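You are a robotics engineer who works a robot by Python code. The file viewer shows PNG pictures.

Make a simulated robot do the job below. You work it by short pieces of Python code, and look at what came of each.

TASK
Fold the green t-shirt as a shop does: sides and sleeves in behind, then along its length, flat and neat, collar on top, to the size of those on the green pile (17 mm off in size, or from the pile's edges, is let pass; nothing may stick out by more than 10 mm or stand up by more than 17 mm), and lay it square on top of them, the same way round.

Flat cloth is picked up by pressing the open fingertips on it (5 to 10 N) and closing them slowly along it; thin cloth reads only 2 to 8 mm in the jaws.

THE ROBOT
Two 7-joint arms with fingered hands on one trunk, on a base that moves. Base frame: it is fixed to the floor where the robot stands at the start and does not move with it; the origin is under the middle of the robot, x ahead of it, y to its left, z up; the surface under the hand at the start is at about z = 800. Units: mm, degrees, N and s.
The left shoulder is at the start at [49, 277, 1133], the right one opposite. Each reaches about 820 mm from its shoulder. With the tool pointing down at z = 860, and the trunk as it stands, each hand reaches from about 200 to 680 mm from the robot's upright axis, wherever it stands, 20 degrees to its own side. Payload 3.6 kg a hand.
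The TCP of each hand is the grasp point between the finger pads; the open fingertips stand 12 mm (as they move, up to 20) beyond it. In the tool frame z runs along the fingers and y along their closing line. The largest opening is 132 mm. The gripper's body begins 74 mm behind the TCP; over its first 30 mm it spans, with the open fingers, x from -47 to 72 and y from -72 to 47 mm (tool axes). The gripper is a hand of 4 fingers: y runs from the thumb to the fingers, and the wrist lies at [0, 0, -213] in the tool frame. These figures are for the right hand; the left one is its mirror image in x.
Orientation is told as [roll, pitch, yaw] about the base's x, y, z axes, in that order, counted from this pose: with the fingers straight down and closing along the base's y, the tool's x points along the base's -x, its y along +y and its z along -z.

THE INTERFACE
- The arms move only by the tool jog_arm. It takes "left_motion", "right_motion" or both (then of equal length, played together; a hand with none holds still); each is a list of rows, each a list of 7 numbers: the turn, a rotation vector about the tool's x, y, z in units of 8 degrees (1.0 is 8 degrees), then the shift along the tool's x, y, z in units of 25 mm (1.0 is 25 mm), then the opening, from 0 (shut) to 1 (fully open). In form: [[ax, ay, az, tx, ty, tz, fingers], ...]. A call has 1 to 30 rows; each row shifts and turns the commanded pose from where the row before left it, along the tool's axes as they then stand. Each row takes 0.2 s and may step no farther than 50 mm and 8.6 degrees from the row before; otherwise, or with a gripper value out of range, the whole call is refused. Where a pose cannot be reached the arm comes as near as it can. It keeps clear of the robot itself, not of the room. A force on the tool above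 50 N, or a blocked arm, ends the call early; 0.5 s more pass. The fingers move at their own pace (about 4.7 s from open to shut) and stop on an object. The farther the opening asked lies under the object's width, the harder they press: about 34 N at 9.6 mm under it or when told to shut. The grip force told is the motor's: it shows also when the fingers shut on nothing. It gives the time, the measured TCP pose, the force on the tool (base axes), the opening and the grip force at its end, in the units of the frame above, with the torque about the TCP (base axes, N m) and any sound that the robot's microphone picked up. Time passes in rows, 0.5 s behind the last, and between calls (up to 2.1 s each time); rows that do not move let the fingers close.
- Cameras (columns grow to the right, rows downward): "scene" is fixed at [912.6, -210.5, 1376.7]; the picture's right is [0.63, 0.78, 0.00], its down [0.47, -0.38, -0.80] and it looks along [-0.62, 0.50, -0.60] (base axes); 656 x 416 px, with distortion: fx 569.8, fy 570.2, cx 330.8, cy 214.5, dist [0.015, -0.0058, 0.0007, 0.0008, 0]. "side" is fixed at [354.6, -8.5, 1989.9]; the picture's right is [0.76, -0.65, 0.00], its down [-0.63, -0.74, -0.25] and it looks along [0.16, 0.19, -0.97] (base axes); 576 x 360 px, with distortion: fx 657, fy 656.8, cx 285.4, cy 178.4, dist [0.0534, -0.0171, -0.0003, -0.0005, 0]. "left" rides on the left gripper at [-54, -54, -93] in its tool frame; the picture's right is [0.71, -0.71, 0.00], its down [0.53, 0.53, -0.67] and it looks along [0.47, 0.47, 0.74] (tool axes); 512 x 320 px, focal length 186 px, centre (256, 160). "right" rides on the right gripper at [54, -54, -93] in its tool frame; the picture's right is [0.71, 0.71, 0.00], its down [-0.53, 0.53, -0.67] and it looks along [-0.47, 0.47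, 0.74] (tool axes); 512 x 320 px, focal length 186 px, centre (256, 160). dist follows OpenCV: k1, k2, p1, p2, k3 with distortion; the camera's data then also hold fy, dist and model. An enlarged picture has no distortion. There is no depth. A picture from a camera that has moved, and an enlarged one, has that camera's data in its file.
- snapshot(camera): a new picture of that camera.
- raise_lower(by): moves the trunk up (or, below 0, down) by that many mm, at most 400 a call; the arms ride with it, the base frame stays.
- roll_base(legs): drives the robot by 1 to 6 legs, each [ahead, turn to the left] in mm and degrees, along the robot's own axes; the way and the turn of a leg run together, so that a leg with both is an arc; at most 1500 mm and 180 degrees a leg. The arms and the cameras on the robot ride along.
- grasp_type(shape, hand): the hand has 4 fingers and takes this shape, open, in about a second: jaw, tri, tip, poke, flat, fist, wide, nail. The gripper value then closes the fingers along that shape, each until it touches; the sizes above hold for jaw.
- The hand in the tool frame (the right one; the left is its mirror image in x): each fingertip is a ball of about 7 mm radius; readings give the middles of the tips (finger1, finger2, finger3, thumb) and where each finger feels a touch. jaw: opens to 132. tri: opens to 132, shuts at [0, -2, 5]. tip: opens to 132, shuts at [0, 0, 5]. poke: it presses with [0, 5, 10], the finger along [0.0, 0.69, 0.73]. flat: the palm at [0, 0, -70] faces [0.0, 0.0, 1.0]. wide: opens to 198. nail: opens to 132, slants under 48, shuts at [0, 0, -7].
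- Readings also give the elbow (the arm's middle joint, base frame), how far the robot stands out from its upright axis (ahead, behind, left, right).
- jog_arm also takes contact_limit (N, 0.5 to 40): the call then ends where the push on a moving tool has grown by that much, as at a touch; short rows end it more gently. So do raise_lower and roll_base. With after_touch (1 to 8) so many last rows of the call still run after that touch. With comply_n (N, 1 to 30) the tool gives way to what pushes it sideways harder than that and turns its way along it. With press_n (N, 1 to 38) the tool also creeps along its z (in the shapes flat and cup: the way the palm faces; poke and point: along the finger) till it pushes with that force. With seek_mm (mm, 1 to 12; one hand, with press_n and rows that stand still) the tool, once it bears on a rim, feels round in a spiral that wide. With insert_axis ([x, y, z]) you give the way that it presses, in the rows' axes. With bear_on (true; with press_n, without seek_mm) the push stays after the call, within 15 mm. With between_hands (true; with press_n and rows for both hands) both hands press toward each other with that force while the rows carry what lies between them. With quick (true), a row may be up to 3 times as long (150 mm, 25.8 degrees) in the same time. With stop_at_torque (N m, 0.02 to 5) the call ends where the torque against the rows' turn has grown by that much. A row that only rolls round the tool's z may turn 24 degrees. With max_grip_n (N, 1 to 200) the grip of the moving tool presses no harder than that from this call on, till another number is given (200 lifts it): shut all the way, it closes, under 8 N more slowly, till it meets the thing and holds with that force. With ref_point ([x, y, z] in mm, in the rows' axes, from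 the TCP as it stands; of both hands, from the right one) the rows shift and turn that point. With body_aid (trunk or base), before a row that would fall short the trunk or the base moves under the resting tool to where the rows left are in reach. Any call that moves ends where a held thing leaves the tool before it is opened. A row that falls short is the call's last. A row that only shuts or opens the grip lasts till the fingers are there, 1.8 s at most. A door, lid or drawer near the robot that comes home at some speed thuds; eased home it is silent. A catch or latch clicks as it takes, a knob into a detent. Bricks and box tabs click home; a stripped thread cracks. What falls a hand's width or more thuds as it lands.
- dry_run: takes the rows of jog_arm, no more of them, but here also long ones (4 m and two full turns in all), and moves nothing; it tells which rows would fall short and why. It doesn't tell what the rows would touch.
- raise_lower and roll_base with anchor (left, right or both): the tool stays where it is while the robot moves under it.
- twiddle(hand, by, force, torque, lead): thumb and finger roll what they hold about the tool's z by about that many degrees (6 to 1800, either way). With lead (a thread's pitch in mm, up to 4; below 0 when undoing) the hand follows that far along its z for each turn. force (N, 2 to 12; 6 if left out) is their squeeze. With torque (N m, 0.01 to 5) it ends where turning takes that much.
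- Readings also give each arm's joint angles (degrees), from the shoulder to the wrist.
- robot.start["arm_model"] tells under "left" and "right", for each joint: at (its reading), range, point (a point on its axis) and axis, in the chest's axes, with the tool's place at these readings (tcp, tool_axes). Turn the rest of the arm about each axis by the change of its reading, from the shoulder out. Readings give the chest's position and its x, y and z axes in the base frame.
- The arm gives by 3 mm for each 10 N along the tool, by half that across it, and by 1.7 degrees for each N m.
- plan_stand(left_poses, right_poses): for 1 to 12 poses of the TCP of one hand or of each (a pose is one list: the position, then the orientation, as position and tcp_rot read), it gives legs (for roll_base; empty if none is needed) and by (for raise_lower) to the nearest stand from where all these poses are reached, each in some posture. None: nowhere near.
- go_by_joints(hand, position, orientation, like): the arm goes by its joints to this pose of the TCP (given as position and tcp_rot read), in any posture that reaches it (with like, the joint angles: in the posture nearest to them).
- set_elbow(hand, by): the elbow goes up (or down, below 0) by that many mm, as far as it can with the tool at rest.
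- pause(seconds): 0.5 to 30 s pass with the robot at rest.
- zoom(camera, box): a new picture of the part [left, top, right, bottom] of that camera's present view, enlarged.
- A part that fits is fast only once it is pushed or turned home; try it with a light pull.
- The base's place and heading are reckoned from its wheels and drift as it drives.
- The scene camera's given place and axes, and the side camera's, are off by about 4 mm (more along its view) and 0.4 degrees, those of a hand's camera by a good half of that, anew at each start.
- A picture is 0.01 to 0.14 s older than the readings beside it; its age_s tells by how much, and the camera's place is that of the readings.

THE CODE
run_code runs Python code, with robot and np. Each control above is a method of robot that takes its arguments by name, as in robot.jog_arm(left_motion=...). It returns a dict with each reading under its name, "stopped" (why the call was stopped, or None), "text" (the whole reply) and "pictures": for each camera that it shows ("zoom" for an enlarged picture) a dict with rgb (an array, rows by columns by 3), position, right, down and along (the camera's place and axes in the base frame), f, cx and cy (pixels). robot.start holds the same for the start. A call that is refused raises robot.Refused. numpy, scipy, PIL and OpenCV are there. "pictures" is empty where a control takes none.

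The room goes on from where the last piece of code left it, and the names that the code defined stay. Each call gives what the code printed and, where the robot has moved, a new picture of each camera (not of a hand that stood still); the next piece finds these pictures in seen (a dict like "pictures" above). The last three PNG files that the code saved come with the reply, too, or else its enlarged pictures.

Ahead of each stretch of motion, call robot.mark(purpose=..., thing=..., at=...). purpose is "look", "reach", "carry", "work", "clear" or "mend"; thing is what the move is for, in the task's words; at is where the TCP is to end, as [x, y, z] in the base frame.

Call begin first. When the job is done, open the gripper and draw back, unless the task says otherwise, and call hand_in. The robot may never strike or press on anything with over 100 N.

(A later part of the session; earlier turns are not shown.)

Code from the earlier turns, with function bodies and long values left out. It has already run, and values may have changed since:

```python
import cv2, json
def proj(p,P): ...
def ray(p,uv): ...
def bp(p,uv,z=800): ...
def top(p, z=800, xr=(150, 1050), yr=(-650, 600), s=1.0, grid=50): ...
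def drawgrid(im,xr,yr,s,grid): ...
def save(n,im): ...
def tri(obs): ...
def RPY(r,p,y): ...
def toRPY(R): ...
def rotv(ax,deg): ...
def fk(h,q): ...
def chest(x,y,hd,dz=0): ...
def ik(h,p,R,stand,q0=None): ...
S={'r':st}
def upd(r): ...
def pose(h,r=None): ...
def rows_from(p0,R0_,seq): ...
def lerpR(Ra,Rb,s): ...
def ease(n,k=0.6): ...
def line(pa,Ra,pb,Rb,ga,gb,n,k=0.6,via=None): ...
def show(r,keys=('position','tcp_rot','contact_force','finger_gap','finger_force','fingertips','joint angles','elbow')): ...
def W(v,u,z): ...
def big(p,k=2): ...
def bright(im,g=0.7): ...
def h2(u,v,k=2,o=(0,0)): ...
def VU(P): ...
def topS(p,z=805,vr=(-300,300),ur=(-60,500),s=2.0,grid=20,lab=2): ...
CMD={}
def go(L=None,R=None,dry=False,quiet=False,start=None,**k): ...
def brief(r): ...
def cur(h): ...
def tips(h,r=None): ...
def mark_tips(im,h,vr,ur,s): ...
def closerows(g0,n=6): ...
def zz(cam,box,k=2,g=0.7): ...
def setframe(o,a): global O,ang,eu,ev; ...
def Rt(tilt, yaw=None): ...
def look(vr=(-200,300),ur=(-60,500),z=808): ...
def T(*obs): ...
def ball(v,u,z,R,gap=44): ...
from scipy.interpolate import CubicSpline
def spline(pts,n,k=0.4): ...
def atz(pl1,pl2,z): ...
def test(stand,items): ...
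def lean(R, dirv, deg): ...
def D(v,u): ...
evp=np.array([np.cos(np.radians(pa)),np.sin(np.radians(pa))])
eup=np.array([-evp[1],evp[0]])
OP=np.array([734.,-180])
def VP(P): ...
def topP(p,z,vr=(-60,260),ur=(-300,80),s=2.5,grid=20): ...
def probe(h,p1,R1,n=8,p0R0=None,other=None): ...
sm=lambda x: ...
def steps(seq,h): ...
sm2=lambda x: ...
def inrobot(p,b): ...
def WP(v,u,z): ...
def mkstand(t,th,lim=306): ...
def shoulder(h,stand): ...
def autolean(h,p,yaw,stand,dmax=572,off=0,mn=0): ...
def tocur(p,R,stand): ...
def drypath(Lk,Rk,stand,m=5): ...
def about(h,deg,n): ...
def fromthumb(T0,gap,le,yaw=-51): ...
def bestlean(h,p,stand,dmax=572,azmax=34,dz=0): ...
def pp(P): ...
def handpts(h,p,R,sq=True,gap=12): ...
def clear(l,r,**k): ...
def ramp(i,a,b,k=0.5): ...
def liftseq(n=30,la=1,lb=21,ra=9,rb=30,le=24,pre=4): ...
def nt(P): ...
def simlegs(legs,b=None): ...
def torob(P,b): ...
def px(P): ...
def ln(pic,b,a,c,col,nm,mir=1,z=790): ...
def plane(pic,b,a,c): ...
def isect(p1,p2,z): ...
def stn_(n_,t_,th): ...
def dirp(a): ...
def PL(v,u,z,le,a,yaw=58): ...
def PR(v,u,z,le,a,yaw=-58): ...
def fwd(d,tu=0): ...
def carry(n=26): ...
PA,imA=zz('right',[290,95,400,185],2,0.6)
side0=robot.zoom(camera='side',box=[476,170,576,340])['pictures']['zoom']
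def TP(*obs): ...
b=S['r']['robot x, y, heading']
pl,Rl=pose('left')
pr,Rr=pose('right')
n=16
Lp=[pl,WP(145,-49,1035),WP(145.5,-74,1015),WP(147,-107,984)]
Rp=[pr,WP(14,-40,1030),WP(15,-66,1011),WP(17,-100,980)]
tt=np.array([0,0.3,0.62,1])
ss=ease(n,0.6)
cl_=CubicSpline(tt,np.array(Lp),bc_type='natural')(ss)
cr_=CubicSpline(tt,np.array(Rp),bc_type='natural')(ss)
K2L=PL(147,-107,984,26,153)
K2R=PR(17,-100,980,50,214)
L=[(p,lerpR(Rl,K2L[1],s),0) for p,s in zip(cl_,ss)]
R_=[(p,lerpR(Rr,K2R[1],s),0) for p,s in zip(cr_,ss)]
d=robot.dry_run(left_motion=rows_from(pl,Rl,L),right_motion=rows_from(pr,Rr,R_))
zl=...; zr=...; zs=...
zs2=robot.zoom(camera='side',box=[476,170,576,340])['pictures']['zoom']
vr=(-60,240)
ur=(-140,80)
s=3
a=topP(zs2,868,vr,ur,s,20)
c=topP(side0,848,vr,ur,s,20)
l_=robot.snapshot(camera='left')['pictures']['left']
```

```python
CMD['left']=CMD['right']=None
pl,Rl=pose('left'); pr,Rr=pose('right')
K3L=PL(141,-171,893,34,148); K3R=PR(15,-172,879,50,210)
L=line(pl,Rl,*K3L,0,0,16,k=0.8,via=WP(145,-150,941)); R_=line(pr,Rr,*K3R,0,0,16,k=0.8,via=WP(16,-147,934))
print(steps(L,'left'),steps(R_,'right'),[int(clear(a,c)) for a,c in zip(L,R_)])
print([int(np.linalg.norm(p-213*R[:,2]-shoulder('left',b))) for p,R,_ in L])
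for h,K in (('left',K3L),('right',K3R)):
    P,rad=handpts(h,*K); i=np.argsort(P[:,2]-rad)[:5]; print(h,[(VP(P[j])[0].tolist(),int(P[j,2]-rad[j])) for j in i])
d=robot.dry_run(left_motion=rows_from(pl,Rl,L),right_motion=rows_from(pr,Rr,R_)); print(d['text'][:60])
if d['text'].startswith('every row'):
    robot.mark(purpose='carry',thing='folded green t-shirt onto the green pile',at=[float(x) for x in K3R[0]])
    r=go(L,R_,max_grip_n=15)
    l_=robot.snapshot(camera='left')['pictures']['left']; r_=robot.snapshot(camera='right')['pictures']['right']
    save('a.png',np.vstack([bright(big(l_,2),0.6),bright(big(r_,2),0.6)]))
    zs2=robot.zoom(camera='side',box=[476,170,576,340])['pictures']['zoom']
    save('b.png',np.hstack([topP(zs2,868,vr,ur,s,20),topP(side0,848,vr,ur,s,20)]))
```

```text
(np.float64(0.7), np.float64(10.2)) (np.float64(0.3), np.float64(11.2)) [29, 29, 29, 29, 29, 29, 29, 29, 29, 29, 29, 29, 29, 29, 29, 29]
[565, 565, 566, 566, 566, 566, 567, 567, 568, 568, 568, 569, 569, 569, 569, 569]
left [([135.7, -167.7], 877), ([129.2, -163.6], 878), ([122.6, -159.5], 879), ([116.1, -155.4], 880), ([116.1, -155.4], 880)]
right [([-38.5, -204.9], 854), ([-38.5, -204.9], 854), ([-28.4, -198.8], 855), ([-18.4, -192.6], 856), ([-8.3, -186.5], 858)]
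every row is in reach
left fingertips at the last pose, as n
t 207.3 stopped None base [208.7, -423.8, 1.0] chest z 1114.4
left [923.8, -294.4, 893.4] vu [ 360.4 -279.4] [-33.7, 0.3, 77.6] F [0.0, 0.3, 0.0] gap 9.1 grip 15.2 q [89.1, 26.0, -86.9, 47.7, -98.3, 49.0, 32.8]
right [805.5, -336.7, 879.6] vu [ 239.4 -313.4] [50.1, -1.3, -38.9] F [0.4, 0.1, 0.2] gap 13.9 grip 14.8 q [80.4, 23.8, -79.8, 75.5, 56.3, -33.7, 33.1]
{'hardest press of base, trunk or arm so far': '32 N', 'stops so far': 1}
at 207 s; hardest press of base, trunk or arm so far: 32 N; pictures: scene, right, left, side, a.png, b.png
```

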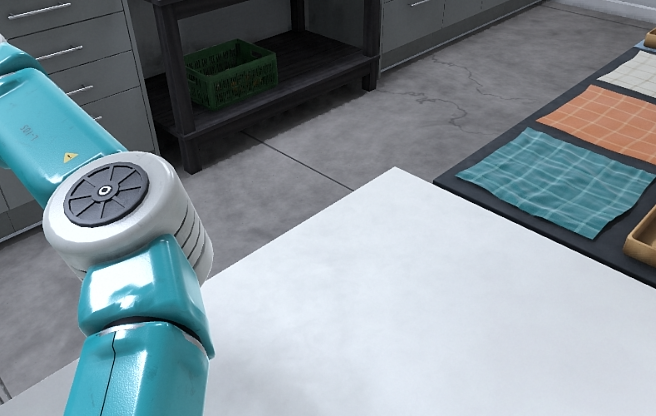

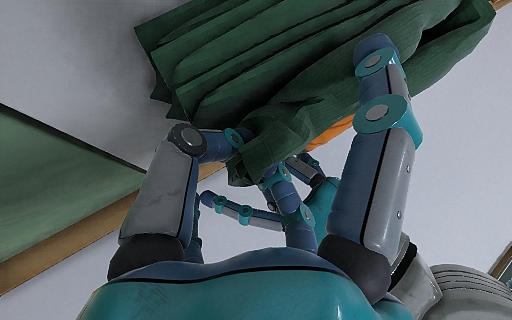

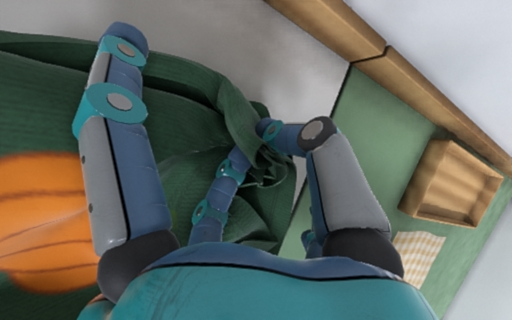

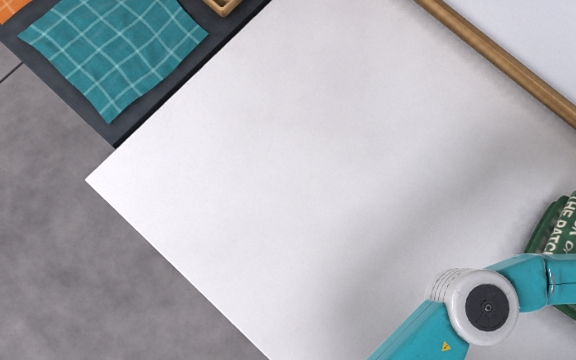

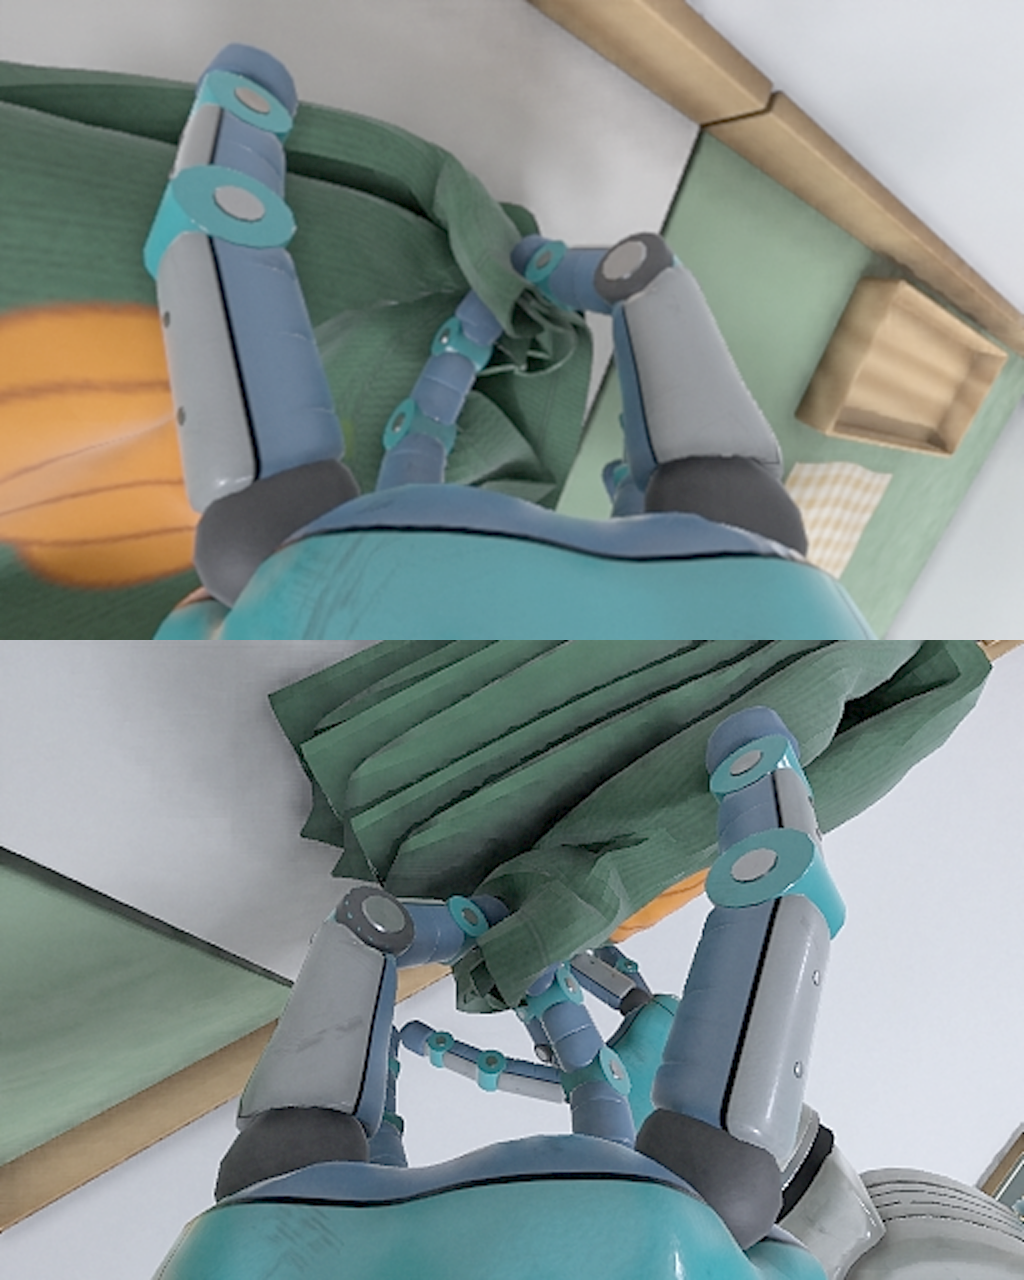

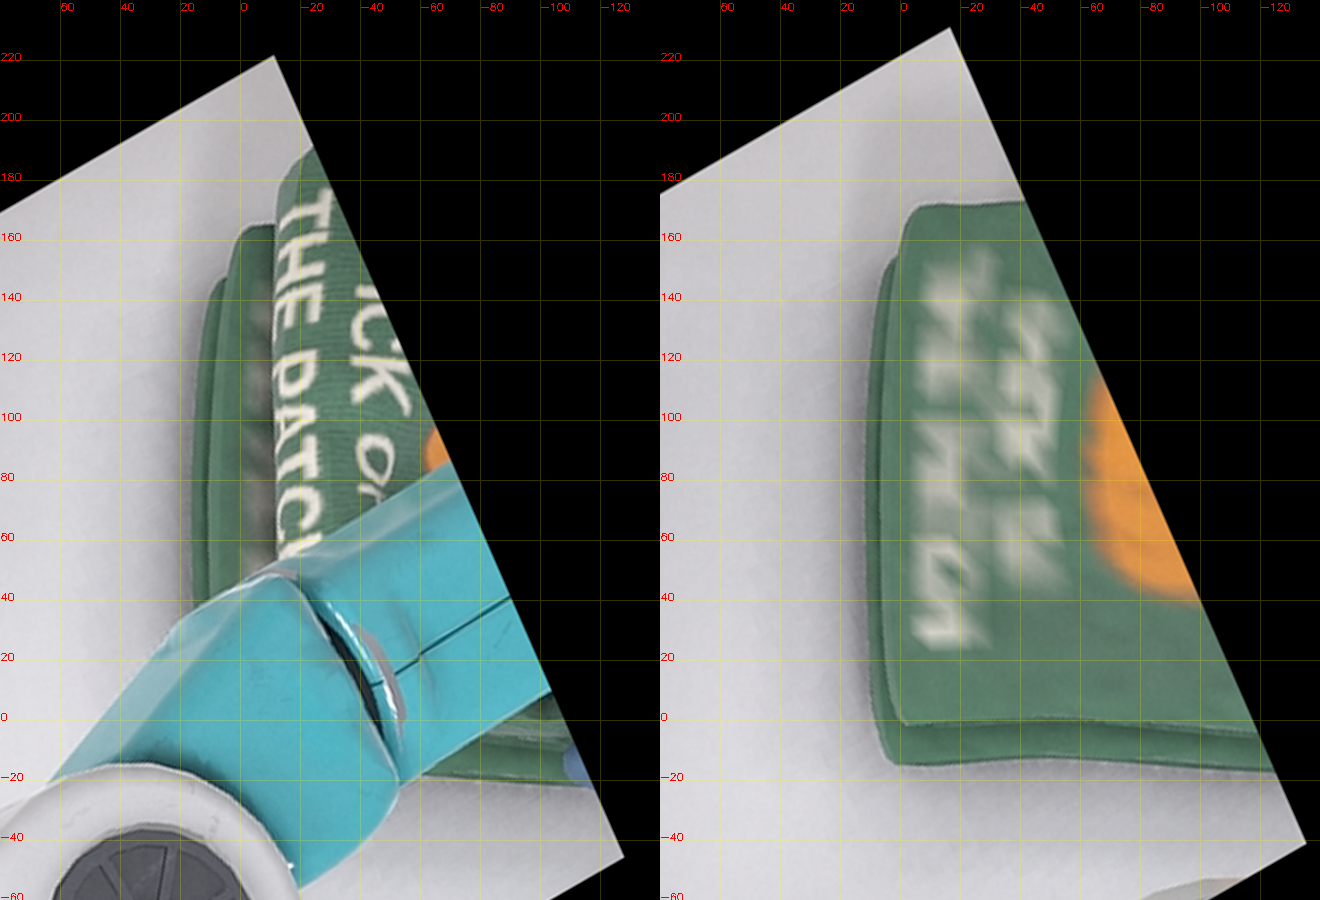

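```python
def elev(p,v,ur=(-260,60),zr=(790,930),s=3,g=0.6):
    us=np.arange(ur[1],ur[0],-1/s); zs_=np.arange(zr[1],zr[0],-1/s)
    Z,U=np.meshgrid(zs_,us,indexing='ij'); XY=OP+v*evp+U[...,None]*eup
    uv=proj(p,np.concatenate([XY,Z[...,None]],-1)).astype(np.float32)
    im=bright(cv2.remap(np.ascontiguousarray(p['rgb']),uv[...,0],uv[...,1],cv2.INTER_CUBIC),g)
    return drawgrid(im,zr,ur,s,20)
zr,c=zz('right',[120,0,512,200],2,0.55); save('a.png',c)
print(VP(r_['position']),r_['position'][2],VP(l_['position']),l_['position'][2])
save('b.png',np.vstack([elev(zr,0),elev(zr,20)]))
save('c.png',topP(l_,880,(-20,240),(-260,60),3,20))
```

```text
[[-102.4 -181.3]] 895.9 [[ 164.2 -121.4]] 1000.0
at 207 s; hardest press of base, trunk or arm so far: 32 N; pictures: a.png, b.png, c.png
```

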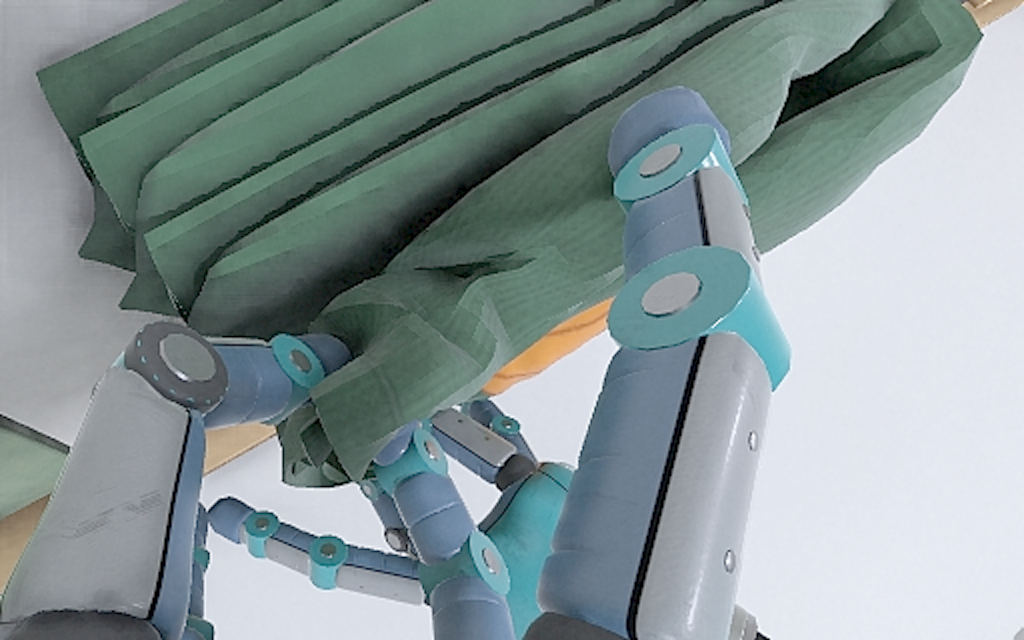

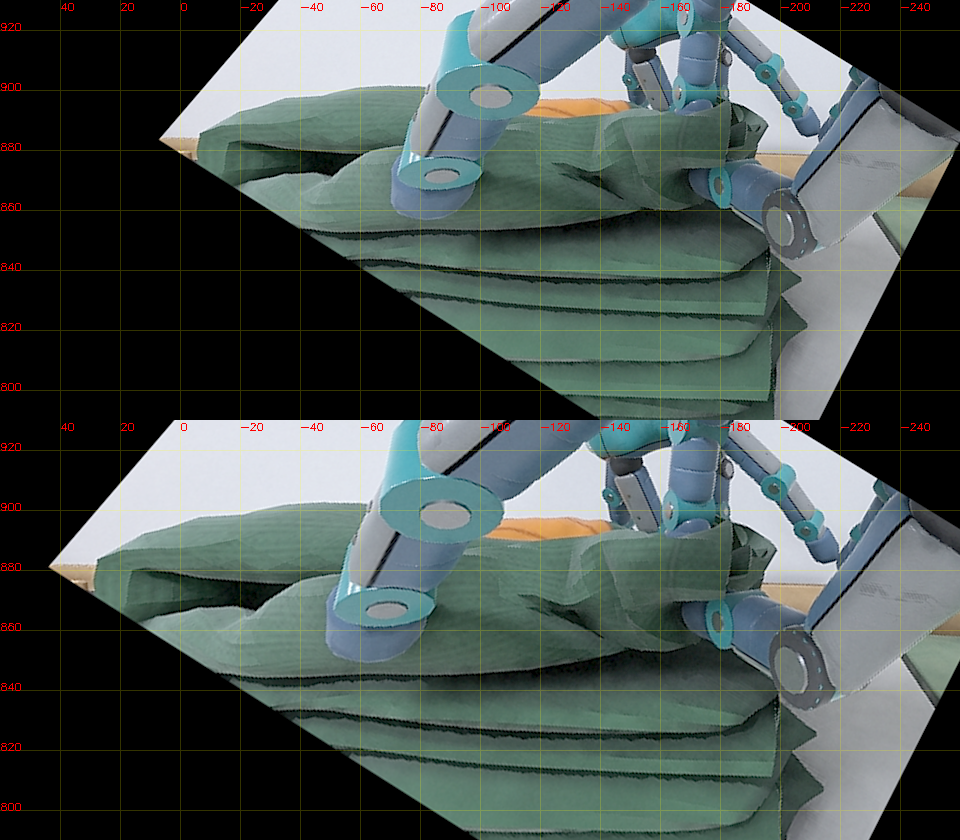

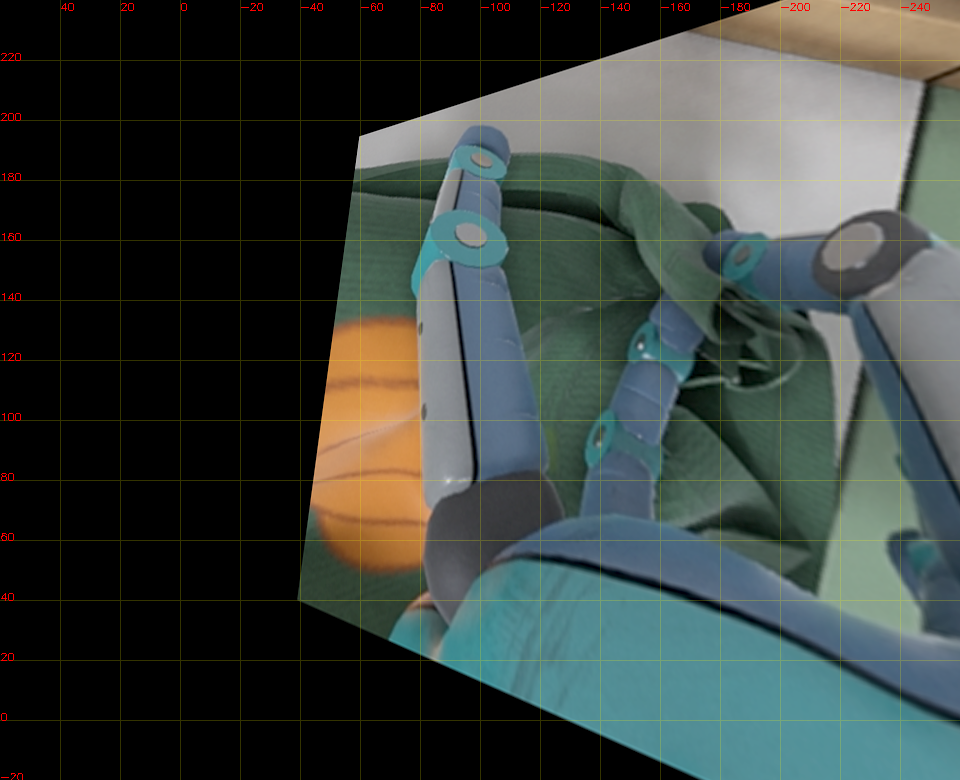

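```python
zs,b_=zz('side',[526,270,576,330],2,0.55); save('a.png',b_)
zr2,c=zz('right',[370,0,512,100],2,0.5); zr3,d=zz('right',[220,50,370,190],2,0.5); save('b.png',np.vstack([c,d]))
zl,e=zz('left',[140,30,310,200],2,0.55); zl2,f=zz('left',[0,10,150,160],2,0.55); save('c.png',np.vstack([e,f]))
```

```text
at 207 s; hardest press of base, trunk or arm so far: 32 N; pictures: a.png, b.png, c.png
```

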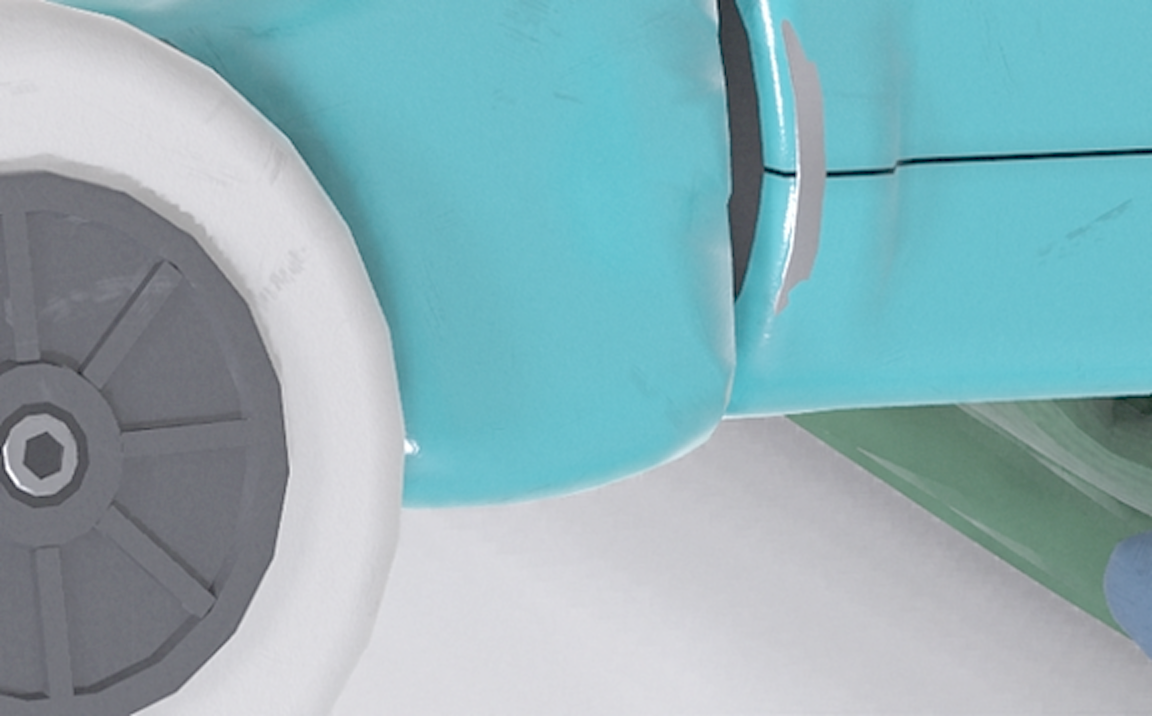

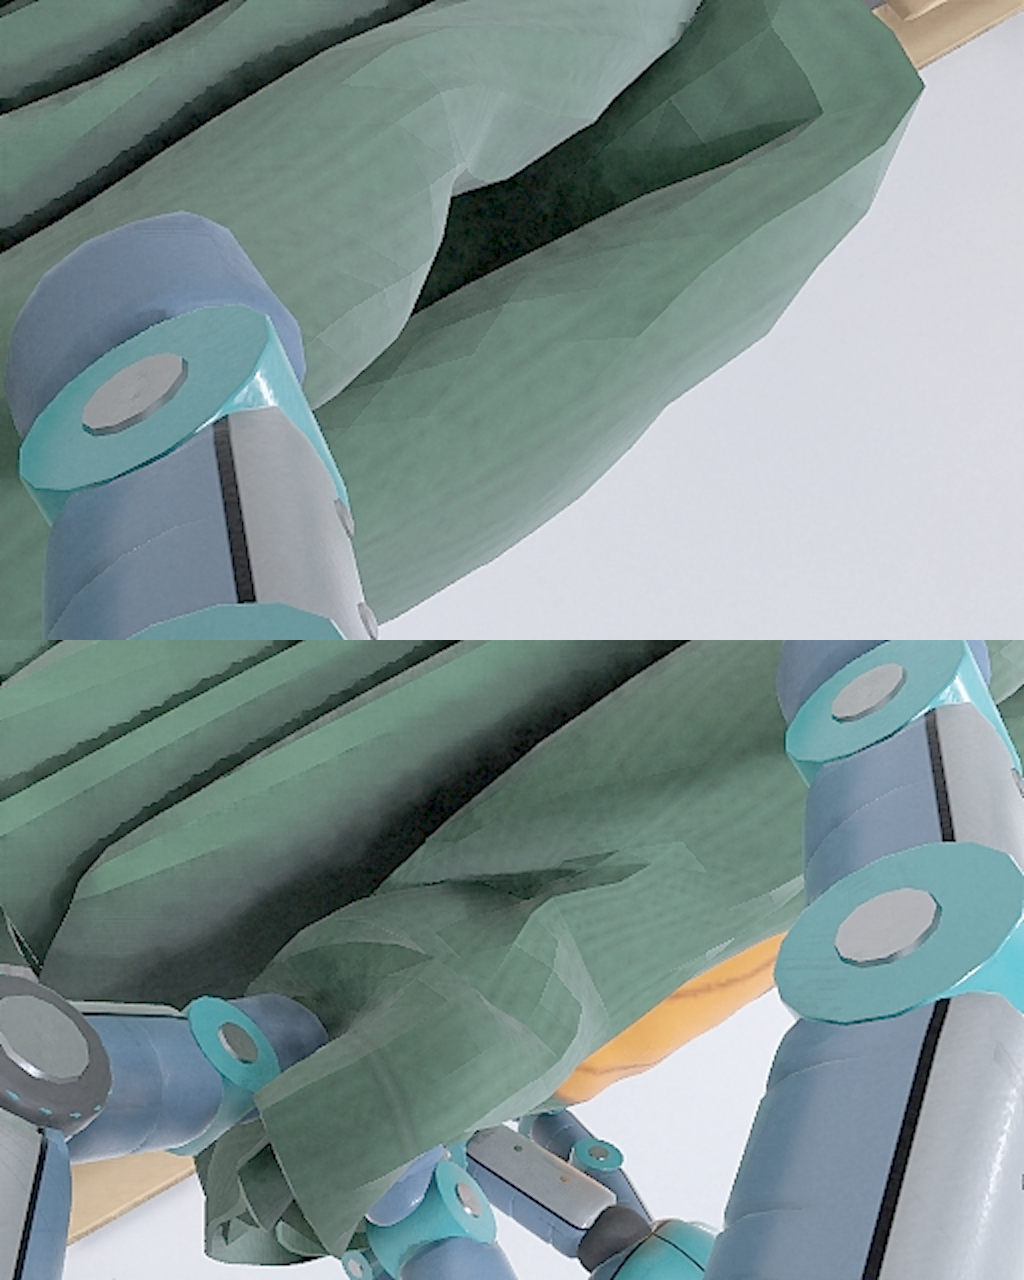

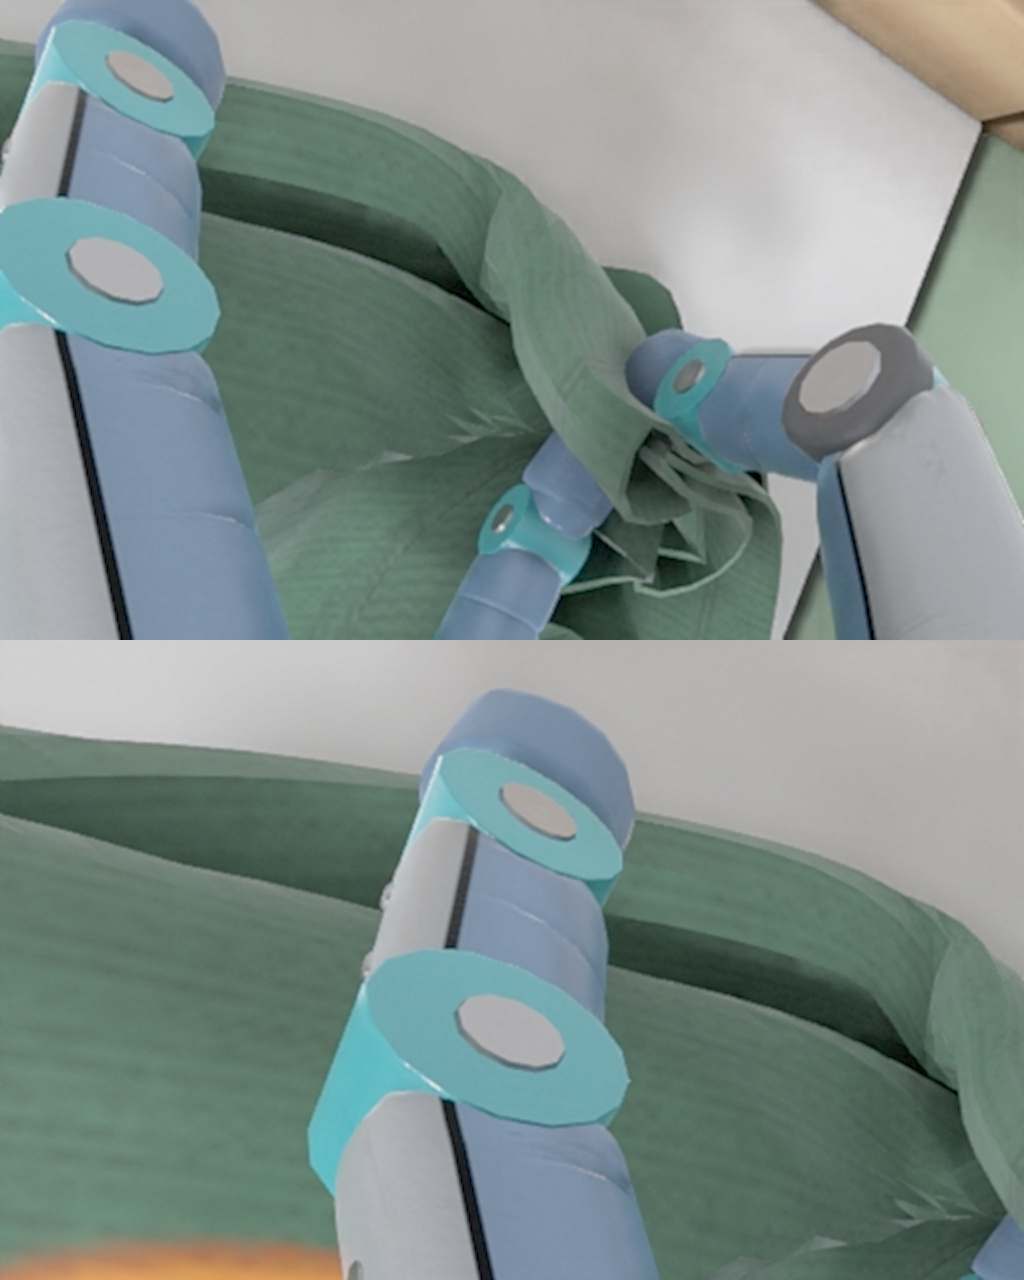

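```python
CMD['left']=CMD['right']=None
pl,Rl=pose('left'); pr,Rr=pose('right')
KUL=PL(143,-42,1048,21,160); KUR=PR(12,-36,1044,56,222)
L=line(pl,Rl,*KUL,0,0,18,k=0.9,via=WP(143,-128,990)); R_=line(pr,Rr,*KUR,0,0,18,k=0.9,via=WP(13,-126,982))
print(steps(L,'left'),steps(R_,'right'),min(clear(a,c) for a,c in zip(L,R_)),max(int(np.linalg.norm(p-213*R[:,2]-shoulder('left',b))) for p,R,_ in L))
d=robot.dry_run(left_motion=rows_from(pl,Rl,L),right_motion=rows_from(pr,Rr,R_)); print(d['text'][:60])
if d['text'].startswith('every row'):
    robot.mark(purpose='mend',thing='folded green t-shirt: lay it square on the pile again',at=[float(x) for x in KUR[0]])
    r=go(L,R_,max_grip_n=15)
    zl,a=zz('left',[145,40,375,210],2,0.6); save('a.png',a)
    zs,b_=zz('side',[486,190,576,310],2,0.6); save('b.png',b_)
    zr,c=zz('right',[0,0,300,200],2,0.6); save('c.png',c)
```

```text
(np.float64(1.2), np.float64(16.9)) (np.float64(1.0), np.float64(17.9)) 29.2 570
every row is in reach
left fingertips at the last pose, as n
t 211.3 stopped None base [208.7, -423.8, 1.0] chest z 1114.9
left [882.6, -171.9, 1048.0] vu [ 327.8 -154.4] [-20.6, -4.4, 78.1] F [-0.1, -0.3, -0.8] gap 8.9 grip 15.1 q [101.9, 42.6, -84.6, 52.1, -84.1, 76.1, 17.3]
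right [758.3, -208.9, 1043.2] vu [ 201.2 -182.6] [55.2, 8.4, -34.3] F [1.0, 0.3, -0.5] gap 13.9 grip 15.1 q [95.3, 13.0, -69.0, 67.9, 73.0, -40.2, 30.8]
{'hardest press of base, trunk or arm so far': '32 N', 'stops so far': 1}
at 212 s; hardest press of base, trunk or arm so far: 32 N; pictures: scene, right, left, side, a.png, b.png, c.png
```

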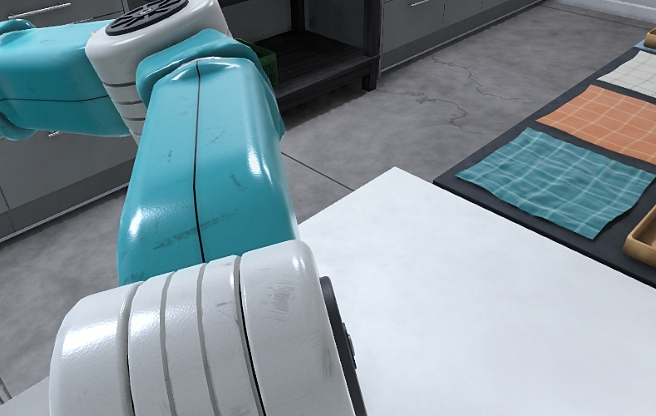

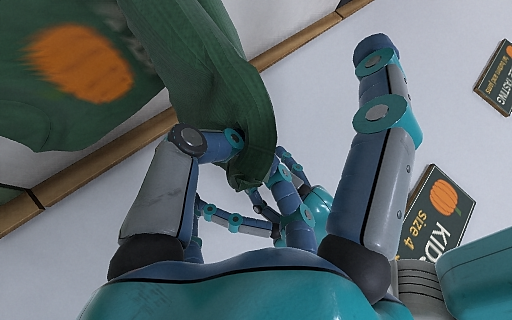

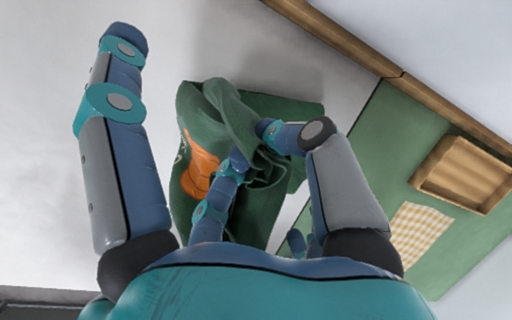

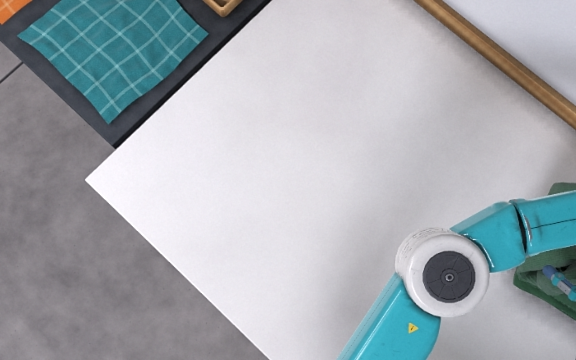

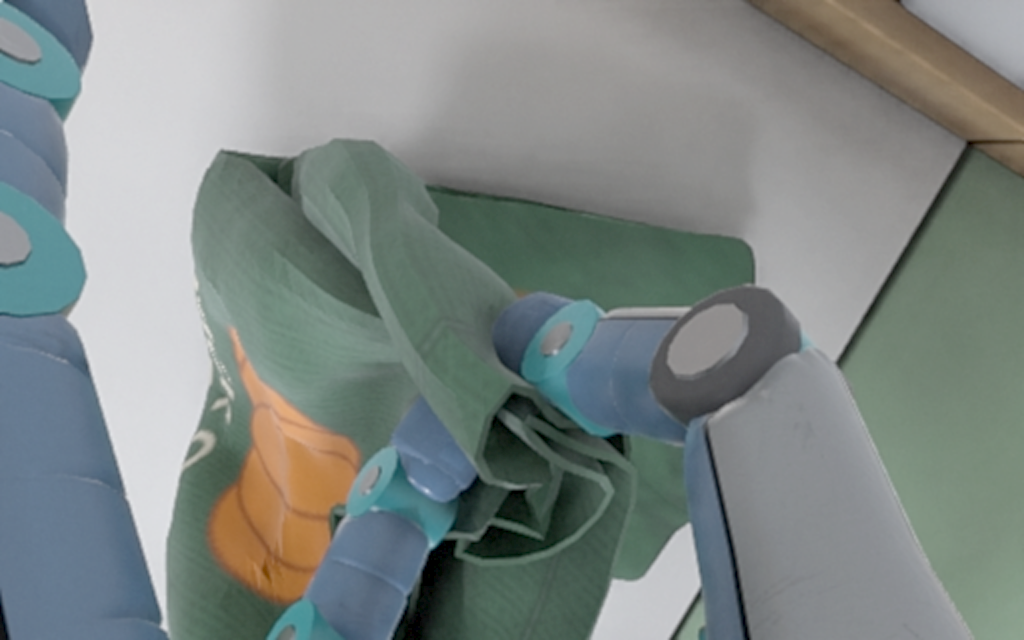

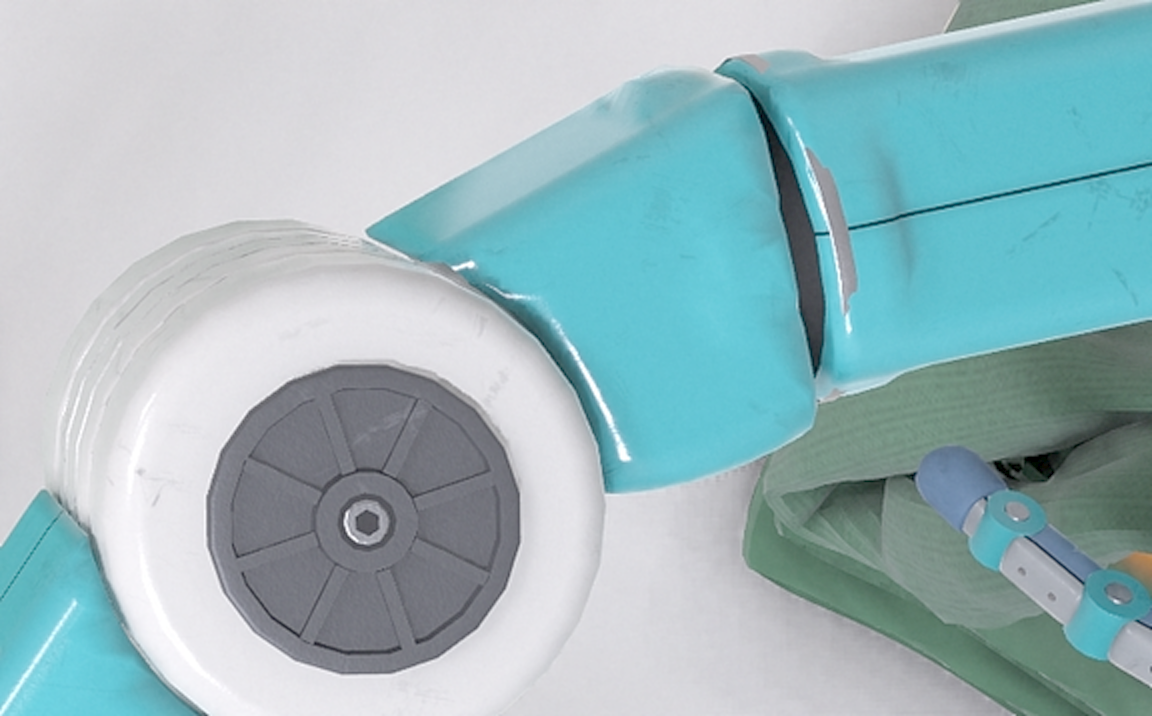

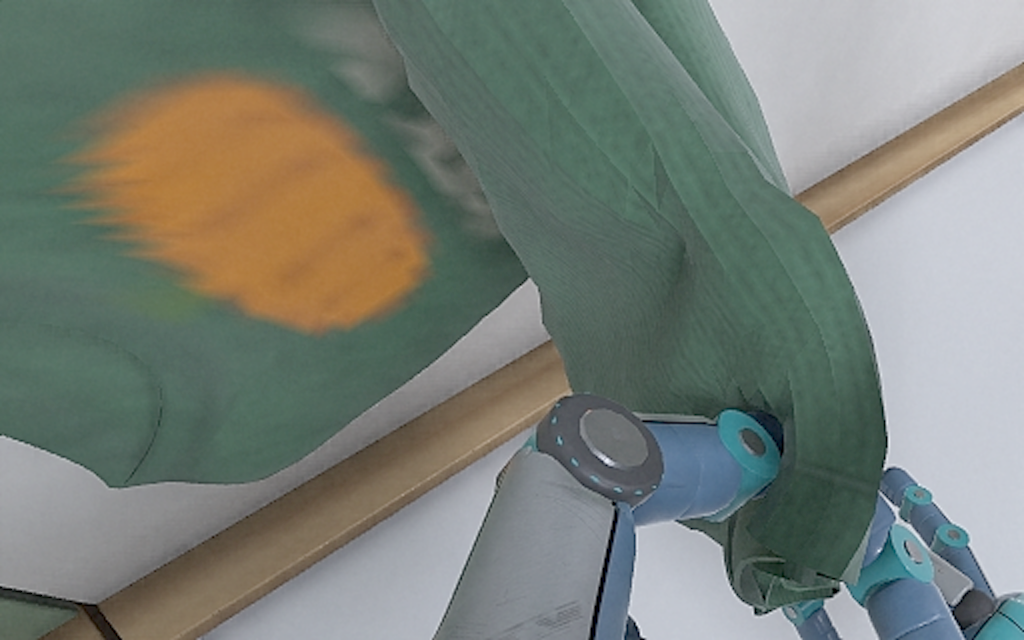

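```python
for z in (860,870,880):
    print(z,'near apex',VP(bp(zs,h2(765,493),z)),'far apex',VP(bp(zl,h2(221,152),z)))
zs2=robot.zoom(camera='side',box=[476,170,576,340])['pictures']['zoom']
save('b.png',np.hstack([topP(zs2,868,vr,ur,s,20),topP(side0,848,vr,ur,s,20)]))
z3,c=zz('side',[516,230,576,310],2,0.55); save('a.png',c)
z4,c=zz('right',[190,80,330,220],2,0.5); save('c.png',c)
```

```text
860 near apex [[3.6 9.2]] far apex [[168.9  31.6]]
870 near apex [[ 0.9 11.7]] far apex [[169.4  30.1]]
880 near apex [[-1.8 14.2]] far apex [[169.8  28.7]]
at 212 s; hardest press of base, trunk or arm so far: 32 N; pictures: b.png, a.png, c.png
```

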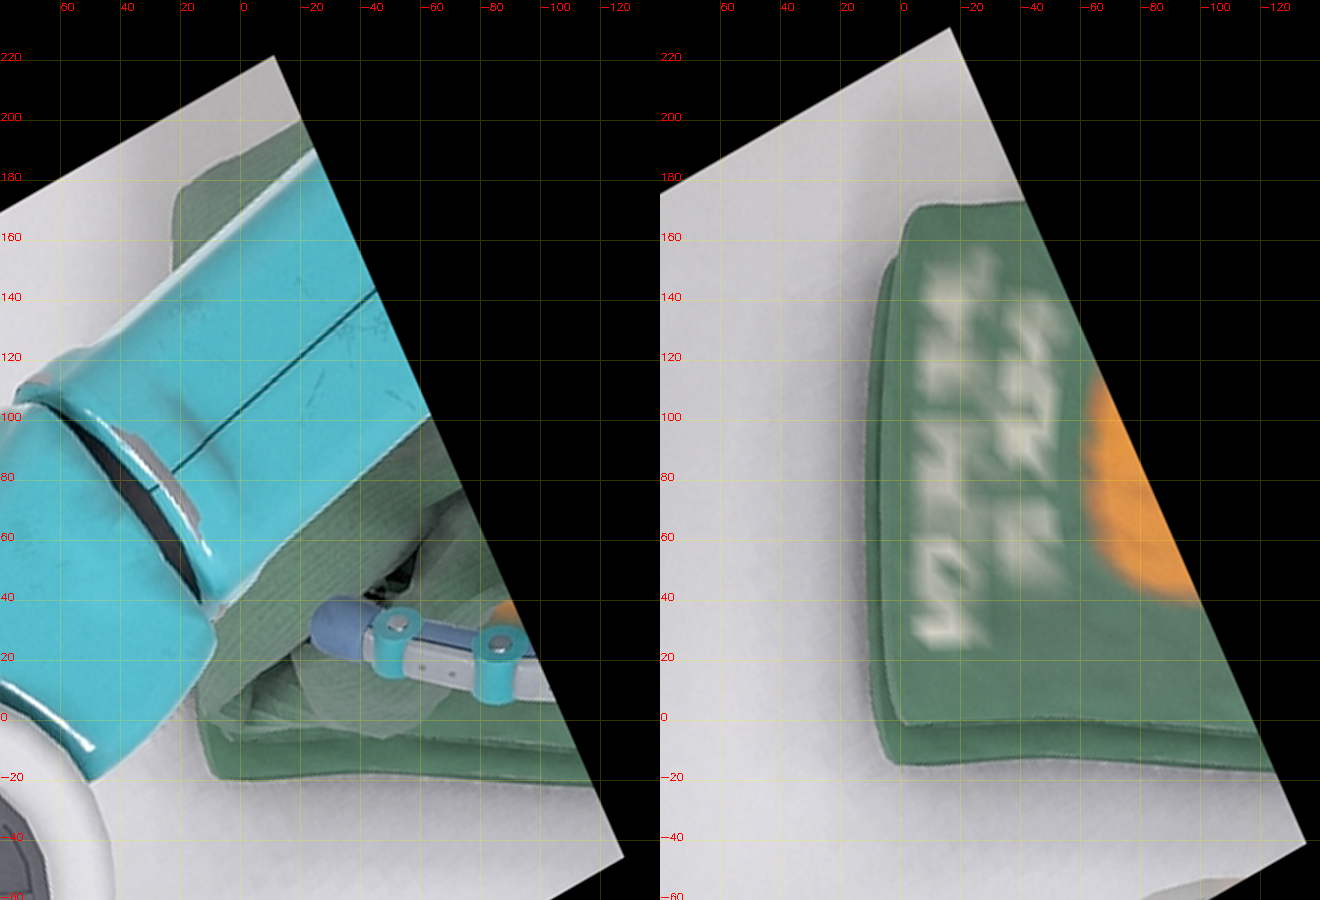

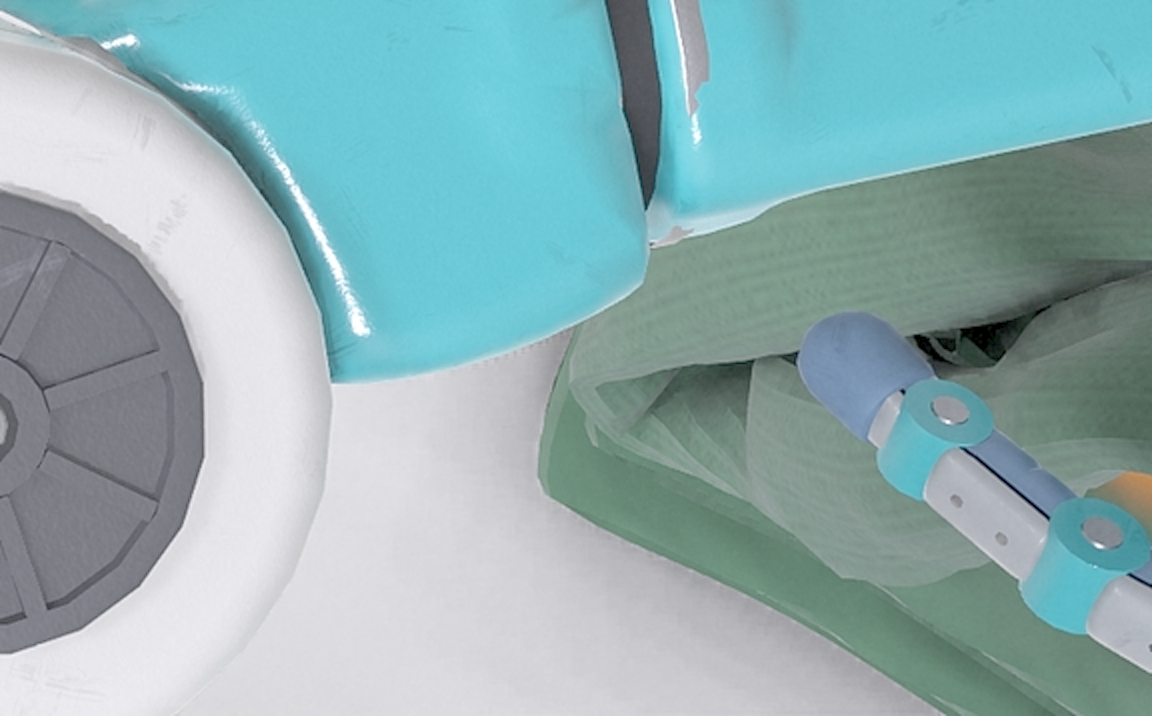

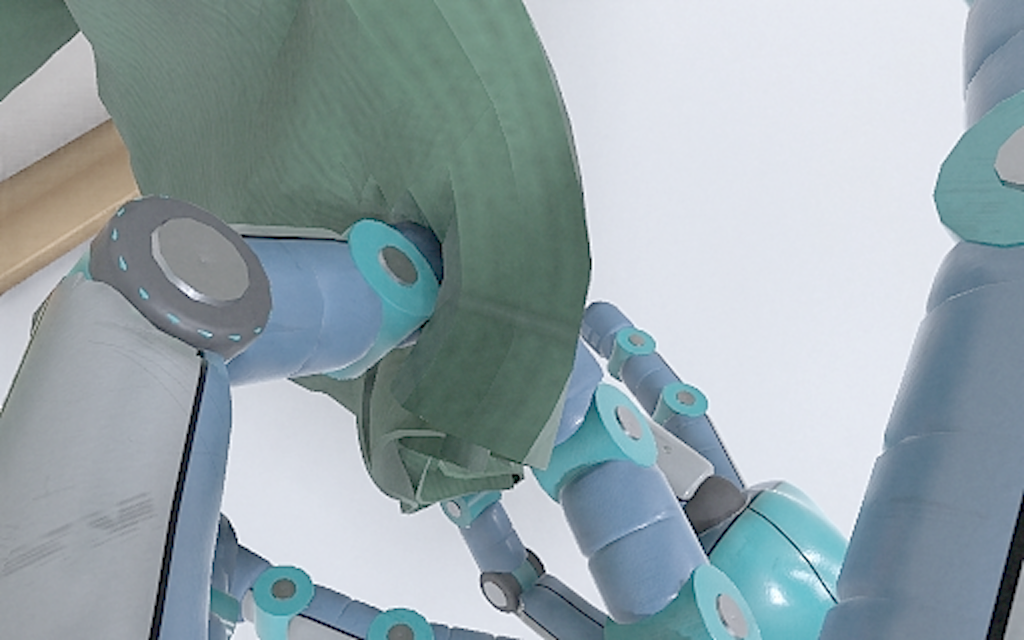

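```python
CMD['left']=CMD['right']=None
pl,Rl=pose('left'); pr,Rr=pose('right')
Lp=[pl,WP(143,-53,1035),WP(143,-75,1013),WP(143,-104,981),WP(141,-135,935),WP(138,-152,894)]
Rp=[pr,WP(12,-42,1030),WP(12,-64,1009),WP(13,-96,977),WP(13,-132,926),WP(12,-155,880)]
tt=np.array([0,0.13,0.3,0.52,0.78,1]); ss=ease(26,0.7)
cl_=CubicSpline(tt,np.array(Lp),bc_type='natural')(ss); cr_=CubicSpline(tt,np.array(Rp),bc_type='natural')(ss)
K3L=PL(138,-152,894,31,149); K3R=PR(12,-155,880,48,210)
L=[(p,lerpR(Rl,K3L[1],x),0) for p,x in zip(cl_,ss)]; R_=[(p,lerpR(Rr,K3R[1],x),0) for p,x in zip(cr_,ss)]
print(steps(L,'left'),steps(R_,'right'),min(clear(a,c) for a,c in zip(L,R_)),max(int(np.linalg.norm(p-213*R[:,2]-shoulder('left',b))) for p,R,_ in L))
d=robot.dry_run(left_motion=rows_from(pl,Rl,L),right_motion=rows_from(pr,Rr,R_)); print(d['text'][:60])
if d['text'].startswith('every row'):
    robot.mark(purpose='carry',thing='folded green t-shirt onto the green pile',at=[float(x) for x in K3R[0]])
    r=go(L,R_,max_grip_n=15)
    l_=robot.snapshot(camera='left')['pictures']['left']; r_=robot.snapshot(camera='right')['pictures']['right']
    save('a.png',np.vstack([bright(big(l_,2),0.6),bright(big(r_,2),0.6)]))
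    zs2=robot.zoom(camera='side',box=[476,170,576,340])['pictures']['zoom']
    save('b.png',np.hstack([topP(zs2,878,vr,ur,s,20),topP(side0,848,vr,ur,s,20)]))
    zr,c=zz('right',[120,0,512,200],2,0.55)
    save('c.png',np.vstack([elev(zr,0),topP(l_,882,(20,220),(-260,60),3,20)]))
```

```text
(np.float64(0.6), np.float64(11.3)) (np.float64(0.7), np.float64(12.6)) 29.4 565
every row is in reach
left fingertips at the last pose, as n
t 217.2 stopped None base [208.7, -423.8, 1.0] chest z 1115.7
left [915.1, -277.9, 894.3] vu [ 352.8 -262.4] [-30.9, -0.5, 77.9] F [0.2, -0.1, -0.3] gap 8.9 grip 15.1 q [89.7, 28.2, -88.1, 49.7, -95.9, 51.5, 31.8]
right [797.8, -323.2, 880.4] vu [ 232.7 -299.4] [48.3, -1.5, -38.9] F [0.6, 0.3, 0.3] gap 13.9 grip 15.0 q [82.2, 21.6, -81.0, 74.5, 57.5, -35.6, 34.2]
{'hardest press of base, trunk or arm so far': '32 N', 'stops so far': 1}
at 218 s; hardest press of base, trunk or arm so far: 32 N; pictures: scene, right, left, side, a.png, b.png, c.png
```

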